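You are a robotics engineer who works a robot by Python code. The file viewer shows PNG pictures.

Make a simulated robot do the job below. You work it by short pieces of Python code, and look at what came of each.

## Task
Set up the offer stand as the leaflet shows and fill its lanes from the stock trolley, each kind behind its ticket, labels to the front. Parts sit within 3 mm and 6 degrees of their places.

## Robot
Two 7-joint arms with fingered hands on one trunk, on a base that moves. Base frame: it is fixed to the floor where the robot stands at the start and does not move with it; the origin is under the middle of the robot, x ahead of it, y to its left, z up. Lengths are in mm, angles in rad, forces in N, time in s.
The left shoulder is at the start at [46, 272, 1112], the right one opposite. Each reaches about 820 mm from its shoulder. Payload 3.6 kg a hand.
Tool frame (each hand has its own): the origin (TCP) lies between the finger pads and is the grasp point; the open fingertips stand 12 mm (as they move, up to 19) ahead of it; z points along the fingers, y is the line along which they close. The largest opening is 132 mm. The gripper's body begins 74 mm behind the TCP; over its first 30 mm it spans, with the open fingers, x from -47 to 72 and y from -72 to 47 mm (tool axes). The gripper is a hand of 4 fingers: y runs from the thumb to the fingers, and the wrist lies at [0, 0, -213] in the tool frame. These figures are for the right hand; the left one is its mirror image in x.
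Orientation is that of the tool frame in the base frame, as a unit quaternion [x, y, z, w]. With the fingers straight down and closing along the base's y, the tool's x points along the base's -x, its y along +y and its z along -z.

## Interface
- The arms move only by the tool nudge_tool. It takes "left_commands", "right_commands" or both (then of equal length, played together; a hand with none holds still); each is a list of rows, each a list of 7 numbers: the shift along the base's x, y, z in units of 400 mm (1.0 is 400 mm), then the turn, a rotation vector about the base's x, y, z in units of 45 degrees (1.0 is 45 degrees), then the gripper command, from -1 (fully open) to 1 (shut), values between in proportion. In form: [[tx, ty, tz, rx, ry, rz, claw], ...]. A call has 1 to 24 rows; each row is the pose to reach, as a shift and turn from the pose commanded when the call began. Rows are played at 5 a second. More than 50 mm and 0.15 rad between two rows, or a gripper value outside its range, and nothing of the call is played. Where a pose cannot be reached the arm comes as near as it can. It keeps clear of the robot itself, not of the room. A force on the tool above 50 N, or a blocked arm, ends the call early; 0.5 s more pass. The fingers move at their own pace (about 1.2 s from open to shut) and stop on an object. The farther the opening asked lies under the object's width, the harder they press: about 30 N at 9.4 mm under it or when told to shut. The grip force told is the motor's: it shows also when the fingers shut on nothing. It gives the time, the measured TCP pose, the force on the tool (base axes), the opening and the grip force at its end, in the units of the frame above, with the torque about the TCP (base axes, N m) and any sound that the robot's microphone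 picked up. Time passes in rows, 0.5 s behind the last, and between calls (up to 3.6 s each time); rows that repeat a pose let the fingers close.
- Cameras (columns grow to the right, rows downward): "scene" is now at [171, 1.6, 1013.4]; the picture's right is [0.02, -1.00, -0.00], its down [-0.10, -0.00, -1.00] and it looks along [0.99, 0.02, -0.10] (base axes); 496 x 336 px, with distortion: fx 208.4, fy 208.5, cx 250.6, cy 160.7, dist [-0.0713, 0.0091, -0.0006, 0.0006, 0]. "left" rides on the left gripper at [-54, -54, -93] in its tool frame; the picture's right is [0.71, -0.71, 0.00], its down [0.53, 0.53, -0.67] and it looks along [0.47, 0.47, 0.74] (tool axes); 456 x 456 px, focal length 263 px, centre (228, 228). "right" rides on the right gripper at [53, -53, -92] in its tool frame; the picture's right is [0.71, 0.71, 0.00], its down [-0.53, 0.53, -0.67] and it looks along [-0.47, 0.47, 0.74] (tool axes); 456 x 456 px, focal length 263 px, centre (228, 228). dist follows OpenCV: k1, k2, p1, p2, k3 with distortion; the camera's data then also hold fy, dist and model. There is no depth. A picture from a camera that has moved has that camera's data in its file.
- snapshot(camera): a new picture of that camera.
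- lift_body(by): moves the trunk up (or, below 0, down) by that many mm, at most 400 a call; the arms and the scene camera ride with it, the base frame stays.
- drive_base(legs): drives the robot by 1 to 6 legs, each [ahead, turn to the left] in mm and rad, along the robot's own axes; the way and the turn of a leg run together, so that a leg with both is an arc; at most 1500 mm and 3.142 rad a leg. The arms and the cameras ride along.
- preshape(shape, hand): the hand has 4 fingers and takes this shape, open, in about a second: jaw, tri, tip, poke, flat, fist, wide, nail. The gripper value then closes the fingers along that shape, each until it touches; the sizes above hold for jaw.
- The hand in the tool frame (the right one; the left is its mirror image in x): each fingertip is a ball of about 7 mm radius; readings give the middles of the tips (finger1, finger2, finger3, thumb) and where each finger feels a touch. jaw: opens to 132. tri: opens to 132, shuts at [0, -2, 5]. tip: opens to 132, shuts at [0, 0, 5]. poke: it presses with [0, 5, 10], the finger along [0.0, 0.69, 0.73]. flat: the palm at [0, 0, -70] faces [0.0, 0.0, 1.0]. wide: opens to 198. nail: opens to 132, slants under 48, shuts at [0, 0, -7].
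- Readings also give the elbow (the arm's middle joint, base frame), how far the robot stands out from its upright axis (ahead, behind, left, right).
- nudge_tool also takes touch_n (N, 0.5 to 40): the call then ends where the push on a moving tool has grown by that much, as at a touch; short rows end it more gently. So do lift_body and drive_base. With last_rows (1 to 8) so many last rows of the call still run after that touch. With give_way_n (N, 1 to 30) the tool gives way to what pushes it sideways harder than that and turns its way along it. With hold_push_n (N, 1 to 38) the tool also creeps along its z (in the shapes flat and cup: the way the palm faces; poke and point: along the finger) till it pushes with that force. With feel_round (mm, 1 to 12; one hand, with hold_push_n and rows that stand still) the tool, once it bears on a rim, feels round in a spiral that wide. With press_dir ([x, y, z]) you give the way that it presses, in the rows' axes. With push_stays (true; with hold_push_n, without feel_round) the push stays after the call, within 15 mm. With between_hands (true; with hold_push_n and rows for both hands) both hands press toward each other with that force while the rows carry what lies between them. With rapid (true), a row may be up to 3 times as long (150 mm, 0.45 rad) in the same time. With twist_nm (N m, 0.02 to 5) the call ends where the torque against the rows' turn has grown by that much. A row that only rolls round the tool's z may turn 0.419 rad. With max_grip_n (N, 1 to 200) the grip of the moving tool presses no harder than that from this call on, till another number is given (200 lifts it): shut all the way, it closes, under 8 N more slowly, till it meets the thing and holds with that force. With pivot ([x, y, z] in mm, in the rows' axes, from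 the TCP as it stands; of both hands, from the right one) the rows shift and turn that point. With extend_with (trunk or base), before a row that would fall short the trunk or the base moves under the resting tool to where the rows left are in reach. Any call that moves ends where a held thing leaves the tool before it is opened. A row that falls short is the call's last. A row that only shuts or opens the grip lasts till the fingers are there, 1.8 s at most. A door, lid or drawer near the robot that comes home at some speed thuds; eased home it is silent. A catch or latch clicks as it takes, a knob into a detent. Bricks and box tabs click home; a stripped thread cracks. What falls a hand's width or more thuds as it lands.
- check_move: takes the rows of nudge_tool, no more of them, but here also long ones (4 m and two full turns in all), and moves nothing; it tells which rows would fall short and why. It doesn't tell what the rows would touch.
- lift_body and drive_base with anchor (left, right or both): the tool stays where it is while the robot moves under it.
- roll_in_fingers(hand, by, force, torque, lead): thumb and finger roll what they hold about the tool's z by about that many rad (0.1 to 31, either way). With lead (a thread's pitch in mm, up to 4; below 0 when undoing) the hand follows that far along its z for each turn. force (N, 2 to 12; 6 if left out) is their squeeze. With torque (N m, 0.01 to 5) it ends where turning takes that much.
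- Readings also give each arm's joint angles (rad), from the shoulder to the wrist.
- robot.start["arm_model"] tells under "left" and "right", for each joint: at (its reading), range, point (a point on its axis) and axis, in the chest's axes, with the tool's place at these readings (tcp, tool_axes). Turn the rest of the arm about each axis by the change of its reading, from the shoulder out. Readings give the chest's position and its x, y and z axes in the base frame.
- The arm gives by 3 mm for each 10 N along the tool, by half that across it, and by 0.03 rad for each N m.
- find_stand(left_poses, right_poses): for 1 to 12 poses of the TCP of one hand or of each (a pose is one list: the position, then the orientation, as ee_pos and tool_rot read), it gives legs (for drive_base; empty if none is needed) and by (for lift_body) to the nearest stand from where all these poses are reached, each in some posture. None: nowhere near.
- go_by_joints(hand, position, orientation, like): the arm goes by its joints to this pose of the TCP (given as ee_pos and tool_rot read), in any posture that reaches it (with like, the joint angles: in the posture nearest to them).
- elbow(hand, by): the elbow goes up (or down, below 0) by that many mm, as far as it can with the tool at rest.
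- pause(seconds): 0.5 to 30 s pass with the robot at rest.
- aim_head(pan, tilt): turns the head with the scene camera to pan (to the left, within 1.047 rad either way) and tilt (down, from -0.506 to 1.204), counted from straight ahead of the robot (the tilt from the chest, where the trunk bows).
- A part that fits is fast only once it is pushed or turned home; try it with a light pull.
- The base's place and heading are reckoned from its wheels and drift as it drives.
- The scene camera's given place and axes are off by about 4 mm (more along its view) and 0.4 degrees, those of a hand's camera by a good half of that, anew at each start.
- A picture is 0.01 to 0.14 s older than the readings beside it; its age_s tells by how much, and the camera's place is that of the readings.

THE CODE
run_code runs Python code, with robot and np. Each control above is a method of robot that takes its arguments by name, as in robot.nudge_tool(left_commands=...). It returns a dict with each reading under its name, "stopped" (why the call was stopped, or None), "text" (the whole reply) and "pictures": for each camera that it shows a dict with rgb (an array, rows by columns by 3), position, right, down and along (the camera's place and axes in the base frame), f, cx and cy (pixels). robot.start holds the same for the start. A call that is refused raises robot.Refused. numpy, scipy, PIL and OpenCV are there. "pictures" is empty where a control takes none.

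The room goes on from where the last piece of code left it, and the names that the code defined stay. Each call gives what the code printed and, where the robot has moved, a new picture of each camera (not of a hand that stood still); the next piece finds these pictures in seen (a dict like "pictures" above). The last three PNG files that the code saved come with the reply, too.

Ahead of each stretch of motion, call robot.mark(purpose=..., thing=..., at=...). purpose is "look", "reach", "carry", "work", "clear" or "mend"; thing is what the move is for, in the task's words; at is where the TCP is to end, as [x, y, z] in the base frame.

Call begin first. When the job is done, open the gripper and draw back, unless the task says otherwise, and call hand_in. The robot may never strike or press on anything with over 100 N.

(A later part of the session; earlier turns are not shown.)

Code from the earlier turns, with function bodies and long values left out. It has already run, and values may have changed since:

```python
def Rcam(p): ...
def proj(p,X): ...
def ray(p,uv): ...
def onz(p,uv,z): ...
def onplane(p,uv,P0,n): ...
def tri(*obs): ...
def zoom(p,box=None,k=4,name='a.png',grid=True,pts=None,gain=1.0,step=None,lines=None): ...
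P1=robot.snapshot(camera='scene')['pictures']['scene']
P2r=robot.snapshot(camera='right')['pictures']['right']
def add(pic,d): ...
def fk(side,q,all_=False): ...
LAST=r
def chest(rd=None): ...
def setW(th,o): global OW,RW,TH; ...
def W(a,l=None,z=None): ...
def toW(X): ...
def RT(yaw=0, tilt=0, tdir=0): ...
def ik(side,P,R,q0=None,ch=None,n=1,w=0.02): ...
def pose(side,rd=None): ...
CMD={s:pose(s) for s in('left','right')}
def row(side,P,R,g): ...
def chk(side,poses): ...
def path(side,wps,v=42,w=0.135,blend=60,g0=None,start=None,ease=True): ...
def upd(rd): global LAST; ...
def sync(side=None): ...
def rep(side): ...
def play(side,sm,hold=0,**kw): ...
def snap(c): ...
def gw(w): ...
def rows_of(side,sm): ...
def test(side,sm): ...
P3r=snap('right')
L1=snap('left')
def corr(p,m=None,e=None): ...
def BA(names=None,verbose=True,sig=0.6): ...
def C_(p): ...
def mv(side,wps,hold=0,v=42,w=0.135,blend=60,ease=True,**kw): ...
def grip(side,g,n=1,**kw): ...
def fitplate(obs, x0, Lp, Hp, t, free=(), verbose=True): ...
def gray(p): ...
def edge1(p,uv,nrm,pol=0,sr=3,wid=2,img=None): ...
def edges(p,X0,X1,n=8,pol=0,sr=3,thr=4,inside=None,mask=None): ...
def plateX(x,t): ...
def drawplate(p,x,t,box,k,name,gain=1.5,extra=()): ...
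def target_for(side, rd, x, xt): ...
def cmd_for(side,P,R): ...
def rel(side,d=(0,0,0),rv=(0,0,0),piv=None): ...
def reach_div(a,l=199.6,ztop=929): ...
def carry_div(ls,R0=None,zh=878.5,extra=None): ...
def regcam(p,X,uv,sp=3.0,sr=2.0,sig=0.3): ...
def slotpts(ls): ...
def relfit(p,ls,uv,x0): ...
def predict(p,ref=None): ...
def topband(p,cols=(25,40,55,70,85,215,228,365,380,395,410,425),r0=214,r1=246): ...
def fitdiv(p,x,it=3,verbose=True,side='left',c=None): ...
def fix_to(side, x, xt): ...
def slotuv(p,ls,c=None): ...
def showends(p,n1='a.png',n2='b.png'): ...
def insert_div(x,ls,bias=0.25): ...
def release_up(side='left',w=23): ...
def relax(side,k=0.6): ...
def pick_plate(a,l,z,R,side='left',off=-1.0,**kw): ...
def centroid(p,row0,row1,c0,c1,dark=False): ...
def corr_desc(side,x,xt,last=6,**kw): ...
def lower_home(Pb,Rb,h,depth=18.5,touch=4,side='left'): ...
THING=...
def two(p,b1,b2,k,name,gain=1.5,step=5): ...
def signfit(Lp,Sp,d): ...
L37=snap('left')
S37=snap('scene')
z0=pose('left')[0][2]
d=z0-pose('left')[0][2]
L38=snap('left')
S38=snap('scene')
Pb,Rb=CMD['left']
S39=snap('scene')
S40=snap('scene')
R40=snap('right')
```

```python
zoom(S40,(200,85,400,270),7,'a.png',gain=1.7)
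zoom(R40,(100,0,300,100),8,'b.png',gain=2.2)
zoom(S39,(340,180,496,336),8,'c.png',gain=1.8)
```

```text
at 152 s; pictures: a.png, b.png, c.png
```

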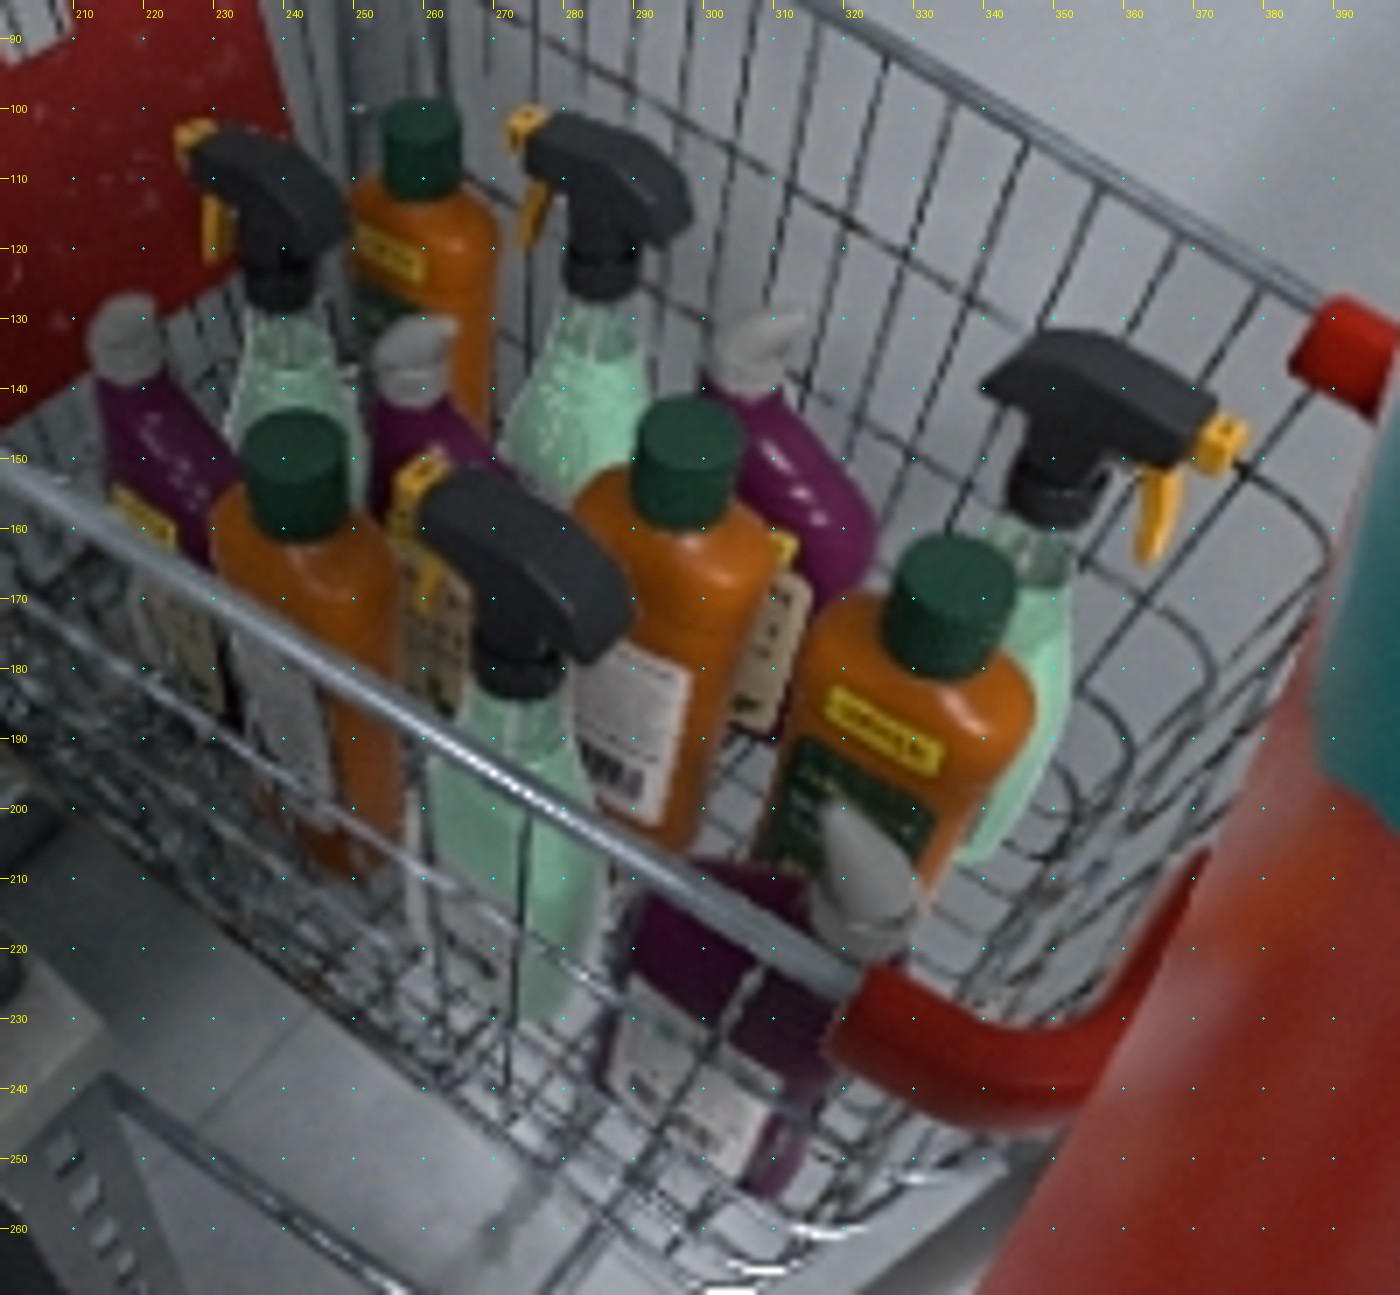

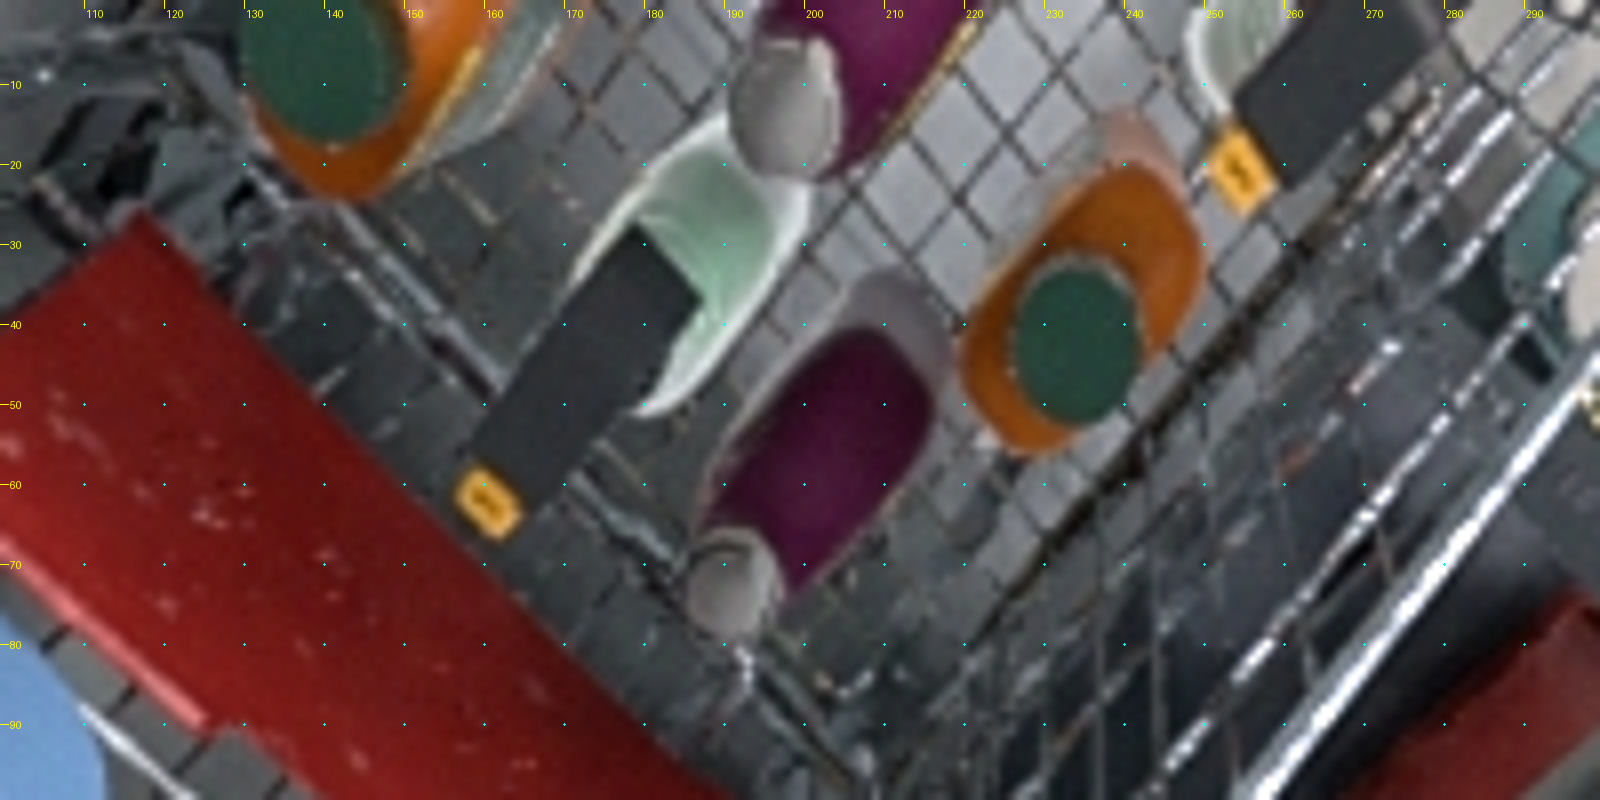

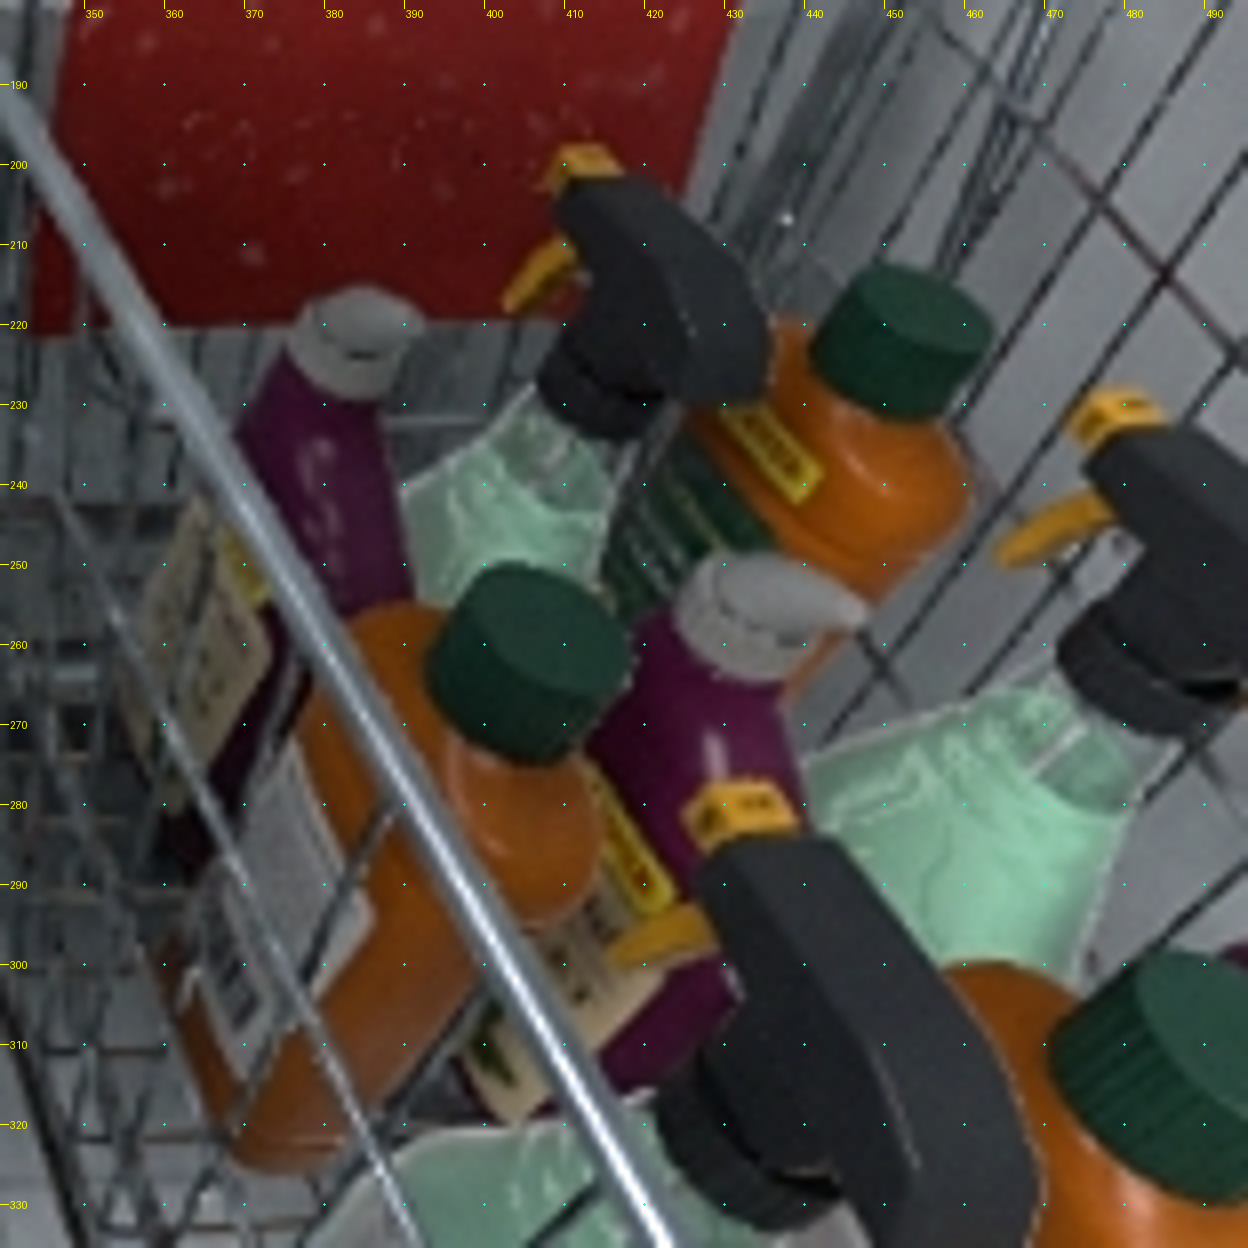

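```python
s,s9,rr=C_(S40),C_(S39),C_(R40)
def T(*o):
    X,e=tri(*o);return toW(X),e
print('O1',T((s,(259.8,102.3)),(s9,(454,217.5)),(rr,(139,6.5))))
print('O2',T((s,(241.7,148)),(s9,(408.7,257.5)),(rr,(234.3,43))),T((s,(241.7,148)),(C_(P2r),(220.5,58))),T((s,(259.8,102.3)),(C_(P2r),(130.5,24))))
print('G1 nozzle',T((s,(227.5,103)),(s9,(412.5,200)),(rr,(160.5,62.5))))
print('G3 nozzle',T((s,(260,152)),(s9,(433,280)),(rr,(254.5,21))))
print('P1 cap',T((s,(217.5,132)),(rr,(191,73.5))),'P2 cap',T((s,(258.5,135.5)),(rr,(197.5,14))))
for z in (815,835):
    print(z,{k:toW(onz(s,uv,z)).round(0).tolist() for k,uv in dict(O1=(259.8,102.3),O2=(241.7,148),O3=(298,147),O4=(336,167.5)).items()})
zoom(P2r,(100,0,300,110),8,'b.png',gain=2.2);zoom(P3r,(80,0,300,110),7,'c.png',gain=2.2)
zoom(P1,(225,90,350,180),11,'a.png',gain=1.5)
```

```text
O1 (array([ 171.3, -707.8,  827.8]), [[-0.1, -0.4], [-0.0, 0.5], [-0.0, -0.0]])
O2 (array([  71.2, -526.1,  832.7]), [[0.2, -0.3], [-0.6, 0.0], [0.1, -0.2]]) (array([  72.7, -526.7,  830.1]), [[-0.1, -0.0], [0.0, -0.1]]) (array([ 170.8, -707.7,  826.8]), [[-0.1, -0.0], [-0.0, -0.1]])
G1 nozzle (array([ 214.9, -616.6,  848.3]), [[0.1, 0.3], [-0.0, -0.4], [0.0, -0.0]])
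G3 nozzle (array([  15. , -526.8,  856.9]), [[0.2, 0.0], [-0.2, -0.2], [0.0, -0.0]])
P1 cap (array([ 194.6, -551.2,  793.7]), [[-0.0, -0.0], [-0.0, -0.0]]) P2 cap (array([  96.1, -616.7,  796.2]), [[-0.1, -0.0], [0.0, -0.2]])
815 {'O1': [182.0, -722.0, 815.0], 'O2': [83.0, -537.0, 815.0], 'O3': [-20.0, -636.0, 815.0], 'O4': [-124.0, -640.0, 815.0]}
835 {'O1': [163.0, -698.0, 835.0], 'O2': [69.0, -523.0, 835.0], 'O3': [-28.0, -617.0, 835.0], 'O4': [-127.0, -621.0, 835.0]}
at 152 s; pictures: b.png, c.png, a.png
```

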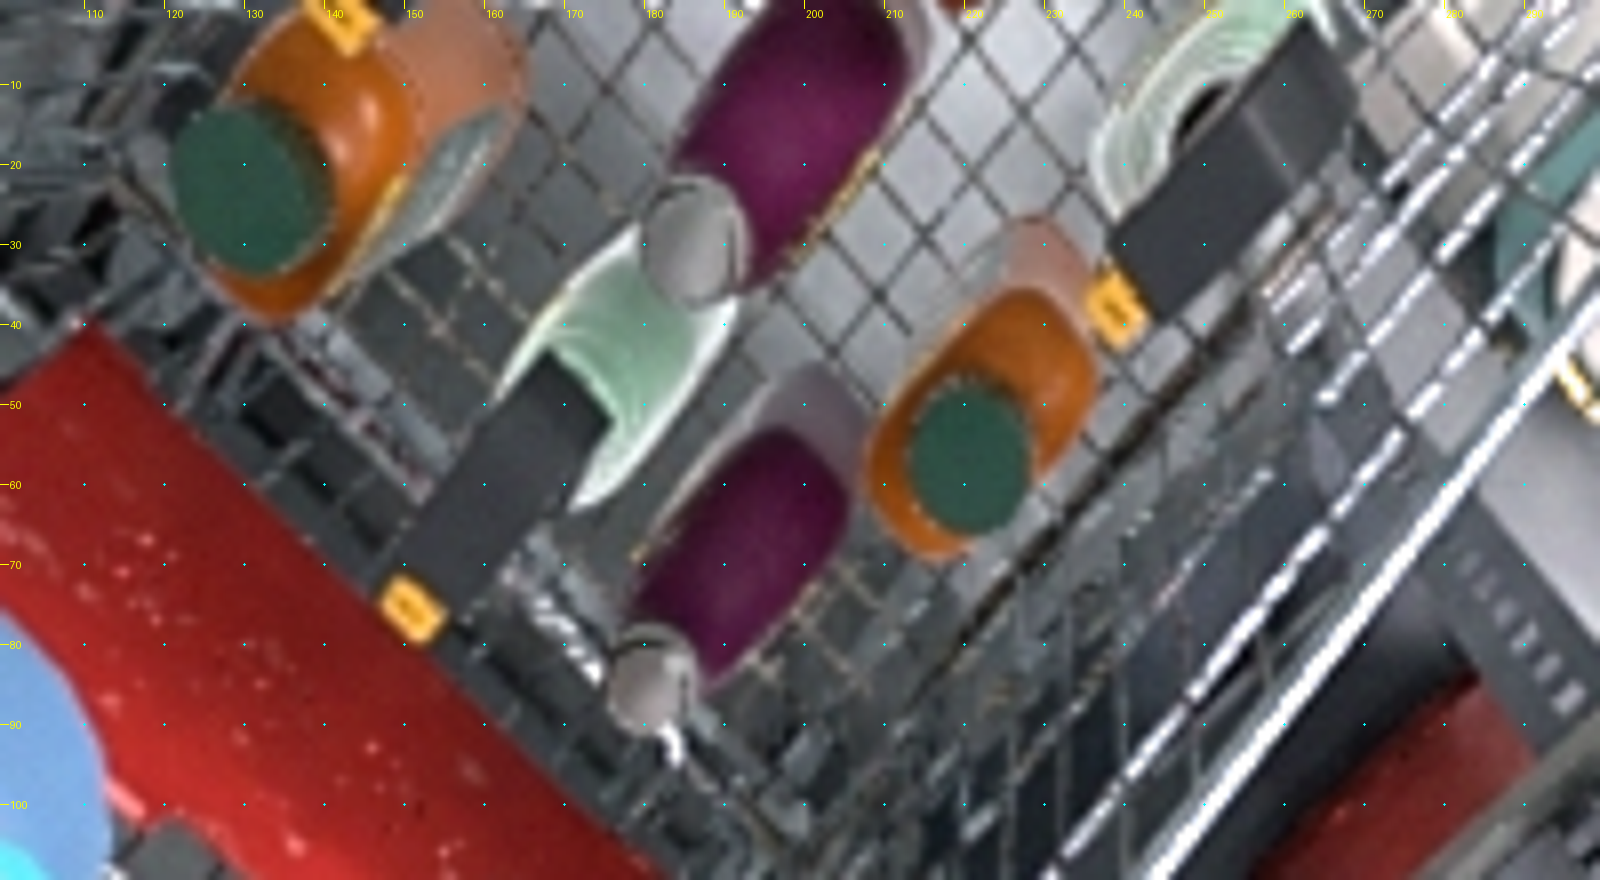

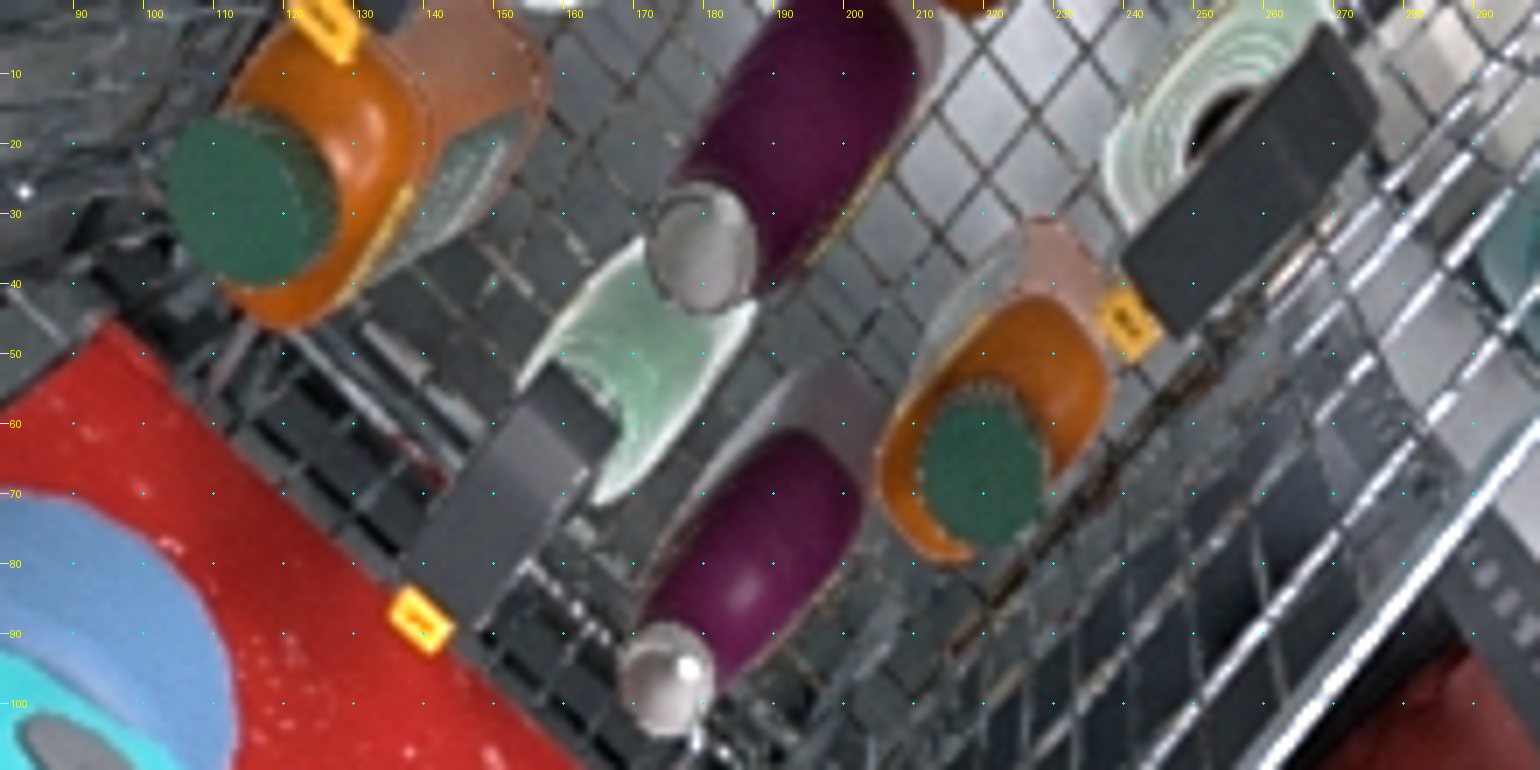

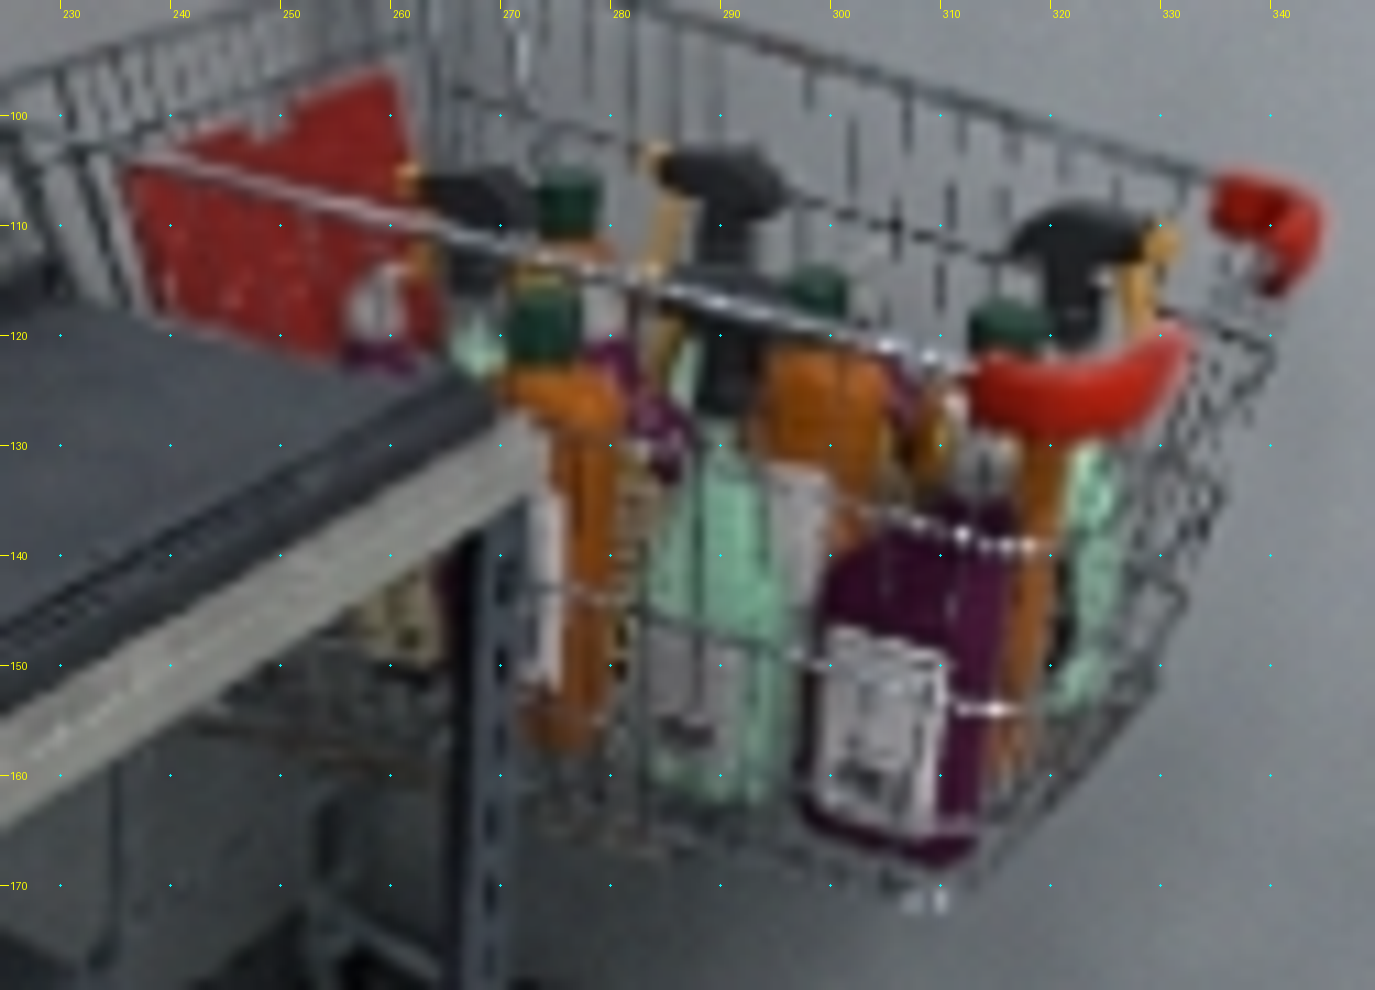

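```python
import inspect
print(LAST['text'])
S=snap('scene');Rr=snap('right');Ll=snap('left')
zoom(S,None,3,'a.png');zoom(Rr,None,3,'b.png');zoom(Ll,None,2,'c.png')
```

```text
clock: 152.2
left_ee_pos: [751.2, -125.3, 1227.4]
left_tool_rot: [0.987, 0.16, 0.001, -0.004]
left_contact_force: [-0.2, 0.7, 0.5]
left_ft_torque: [0.01, -0.02, 0.02]
left_grip_width: 32.4
left_grasp_force: 0.1
left_shape: jaw
left_fingertips: [[-22.1, -0.4, 5.5], [-0.6, 22.9, 4.2], [22.9, 0.2, 4.7], [0.2, -23.6, 4.8]]
left_joint angles: [2.251, 1.585, -2.178, 2.014, -1.157, 1.356, 2.197]
left_elbow: [471.4, -71.2, 1492.6]
right_ee_pos: [993.7, -792.8, 1441.0]
right_tool_rot: [-0.168, 0.986, 0.001, -0.001]
right_contact_force: [-0.1, -0.1, 0.1]
right_ft_torque: [-0.01, -0.04, 0.01]
right_grip_width: 131.9
right_grasp_force: 0.1
right_shape: jaw
right_fingertips: [[71.9, -0.5, 4.7], [-0.1, 71.8, 5.8], [-71.3, 0.3, 4.4], [-0.2, -72.6, 5.5]]
right_joint angles: [2.114, 1.342, -1.382, 1.567, -0.981, 2.011, 2.368]
right_elbow: [861.2, -1014.0, 1519.4]
trunk travel left (down, up): [-596.0, 80.0]
robot x, y, heading: [522.0, -615.6, 0.337]
stands out: [467.0, 260.0, 614.0, 559.0]
chest position: [523.5, -617.2, 1318.7]
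chest axes: [[0.9436, 0.3311, -0.0023], [-0.3311, 0.9436, 0.0], [0.0021, 0.0008, 1.0]]
head pan, tilt: [-0.848, 0.85]
at 152 s; pictures: a.png, b.png, c.png
```

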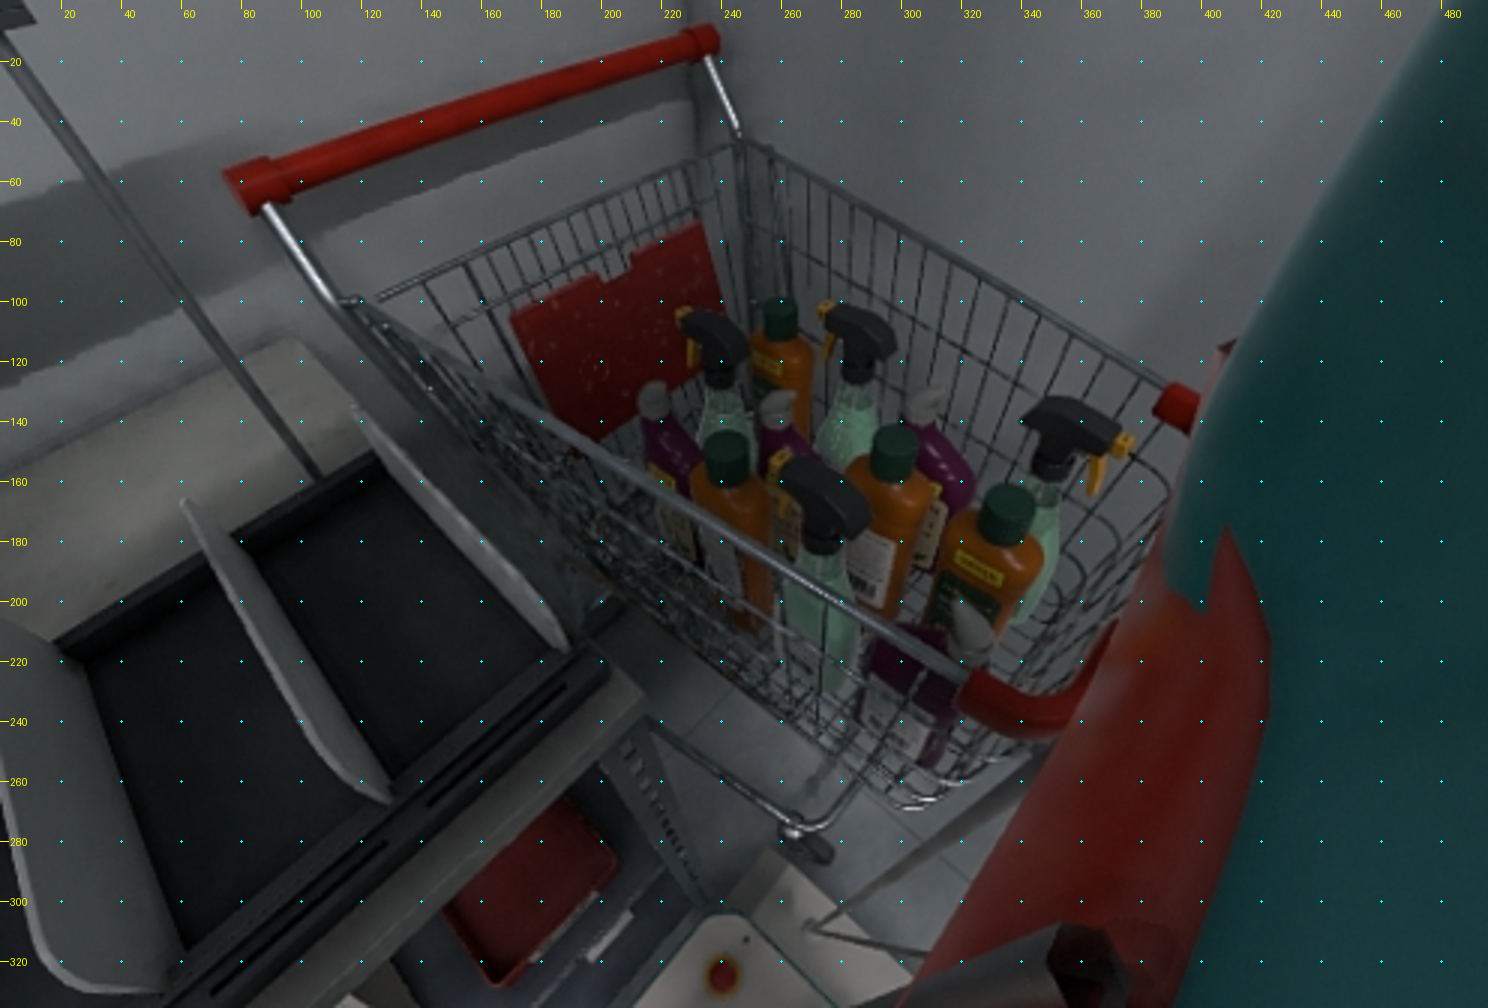

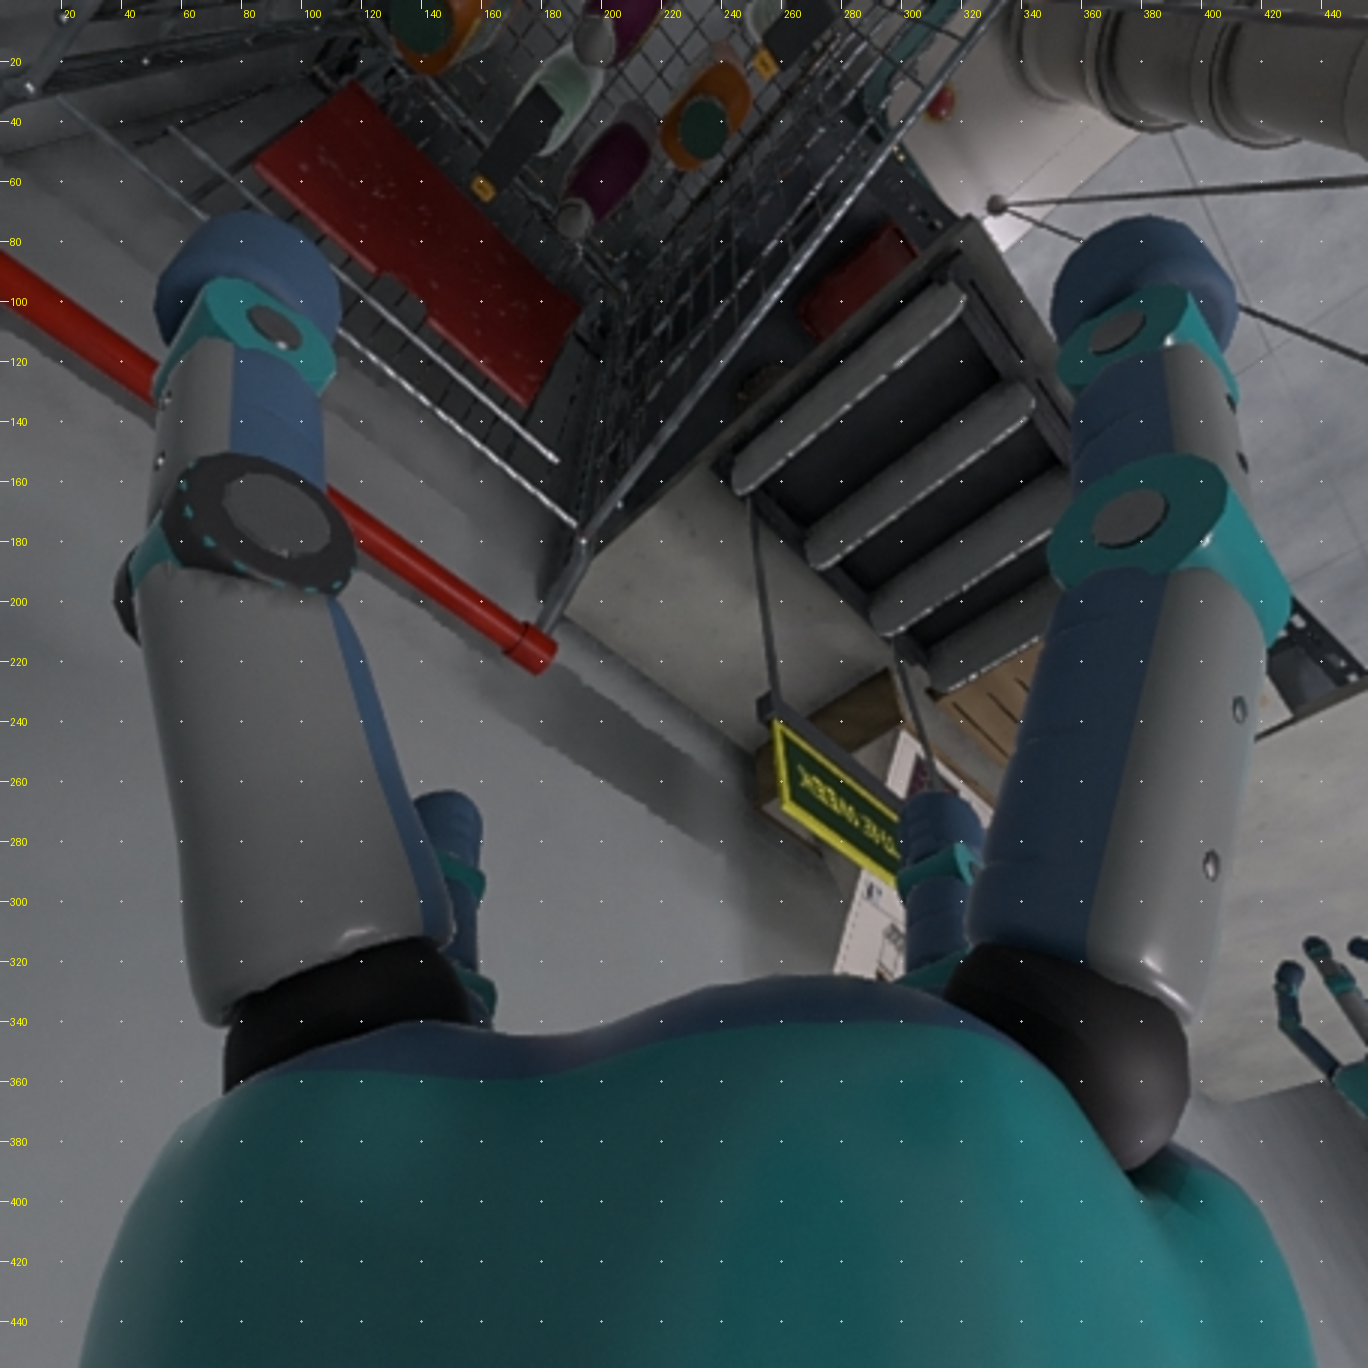

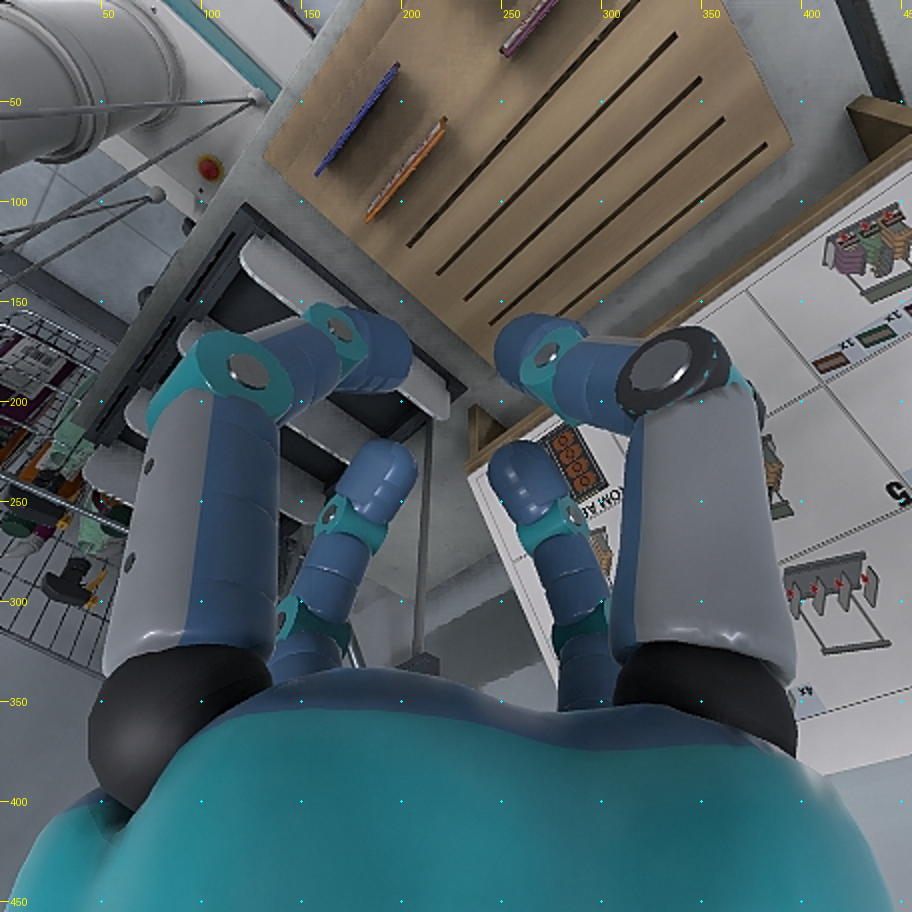

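```python
zoom(S,(200,90,390,280),7,'a.png',gain=1.8)
F=L1['rgb'][::-1,::-1]
zoom(F,None,3,'b.png',grid=False)
```

```text
at 152 s; pictures: a.png, b.png
```

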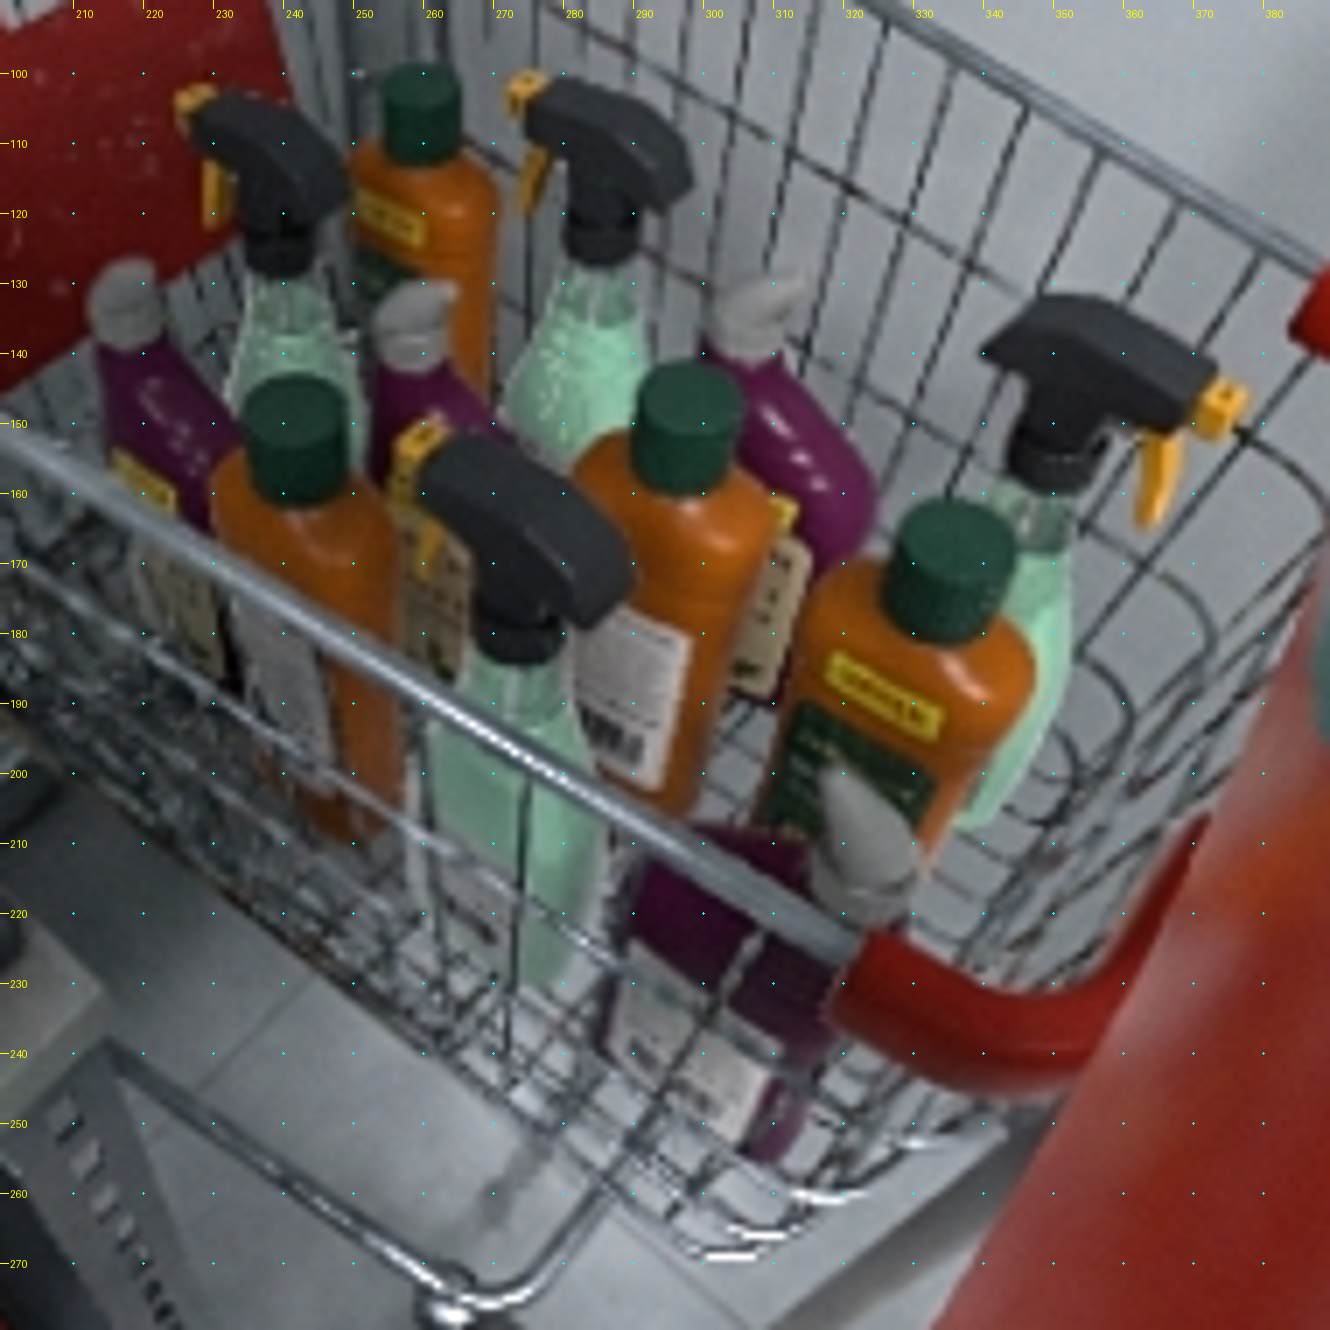

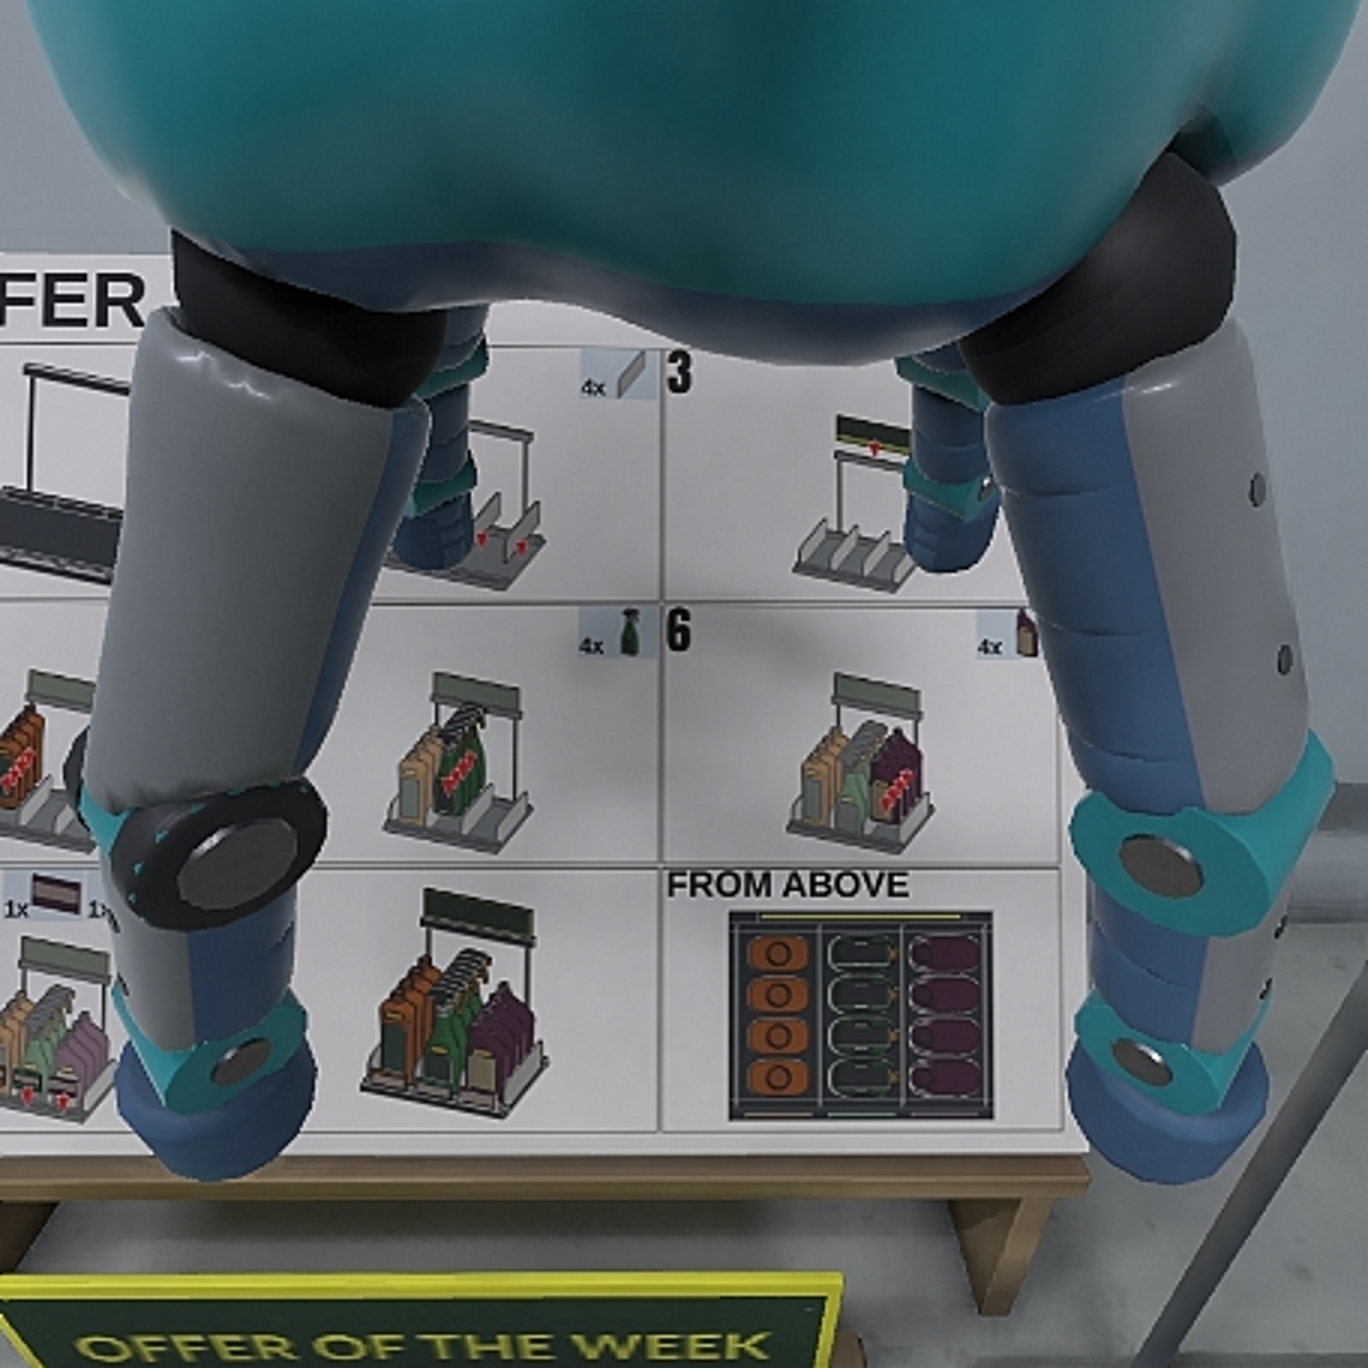

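```python
zoom(F,(235,295,340,380),12,'a.png',gain=2.0,step=5)
zoom(F,(110,285,195,380),12,'b.png',gain=1.6,grid=False)
zoom(F,(115,200,225,290),12,'c.png',gain=1.6,grid=False)
```

```text
at 152 s; pictures: a.png, b.png, c.png
```

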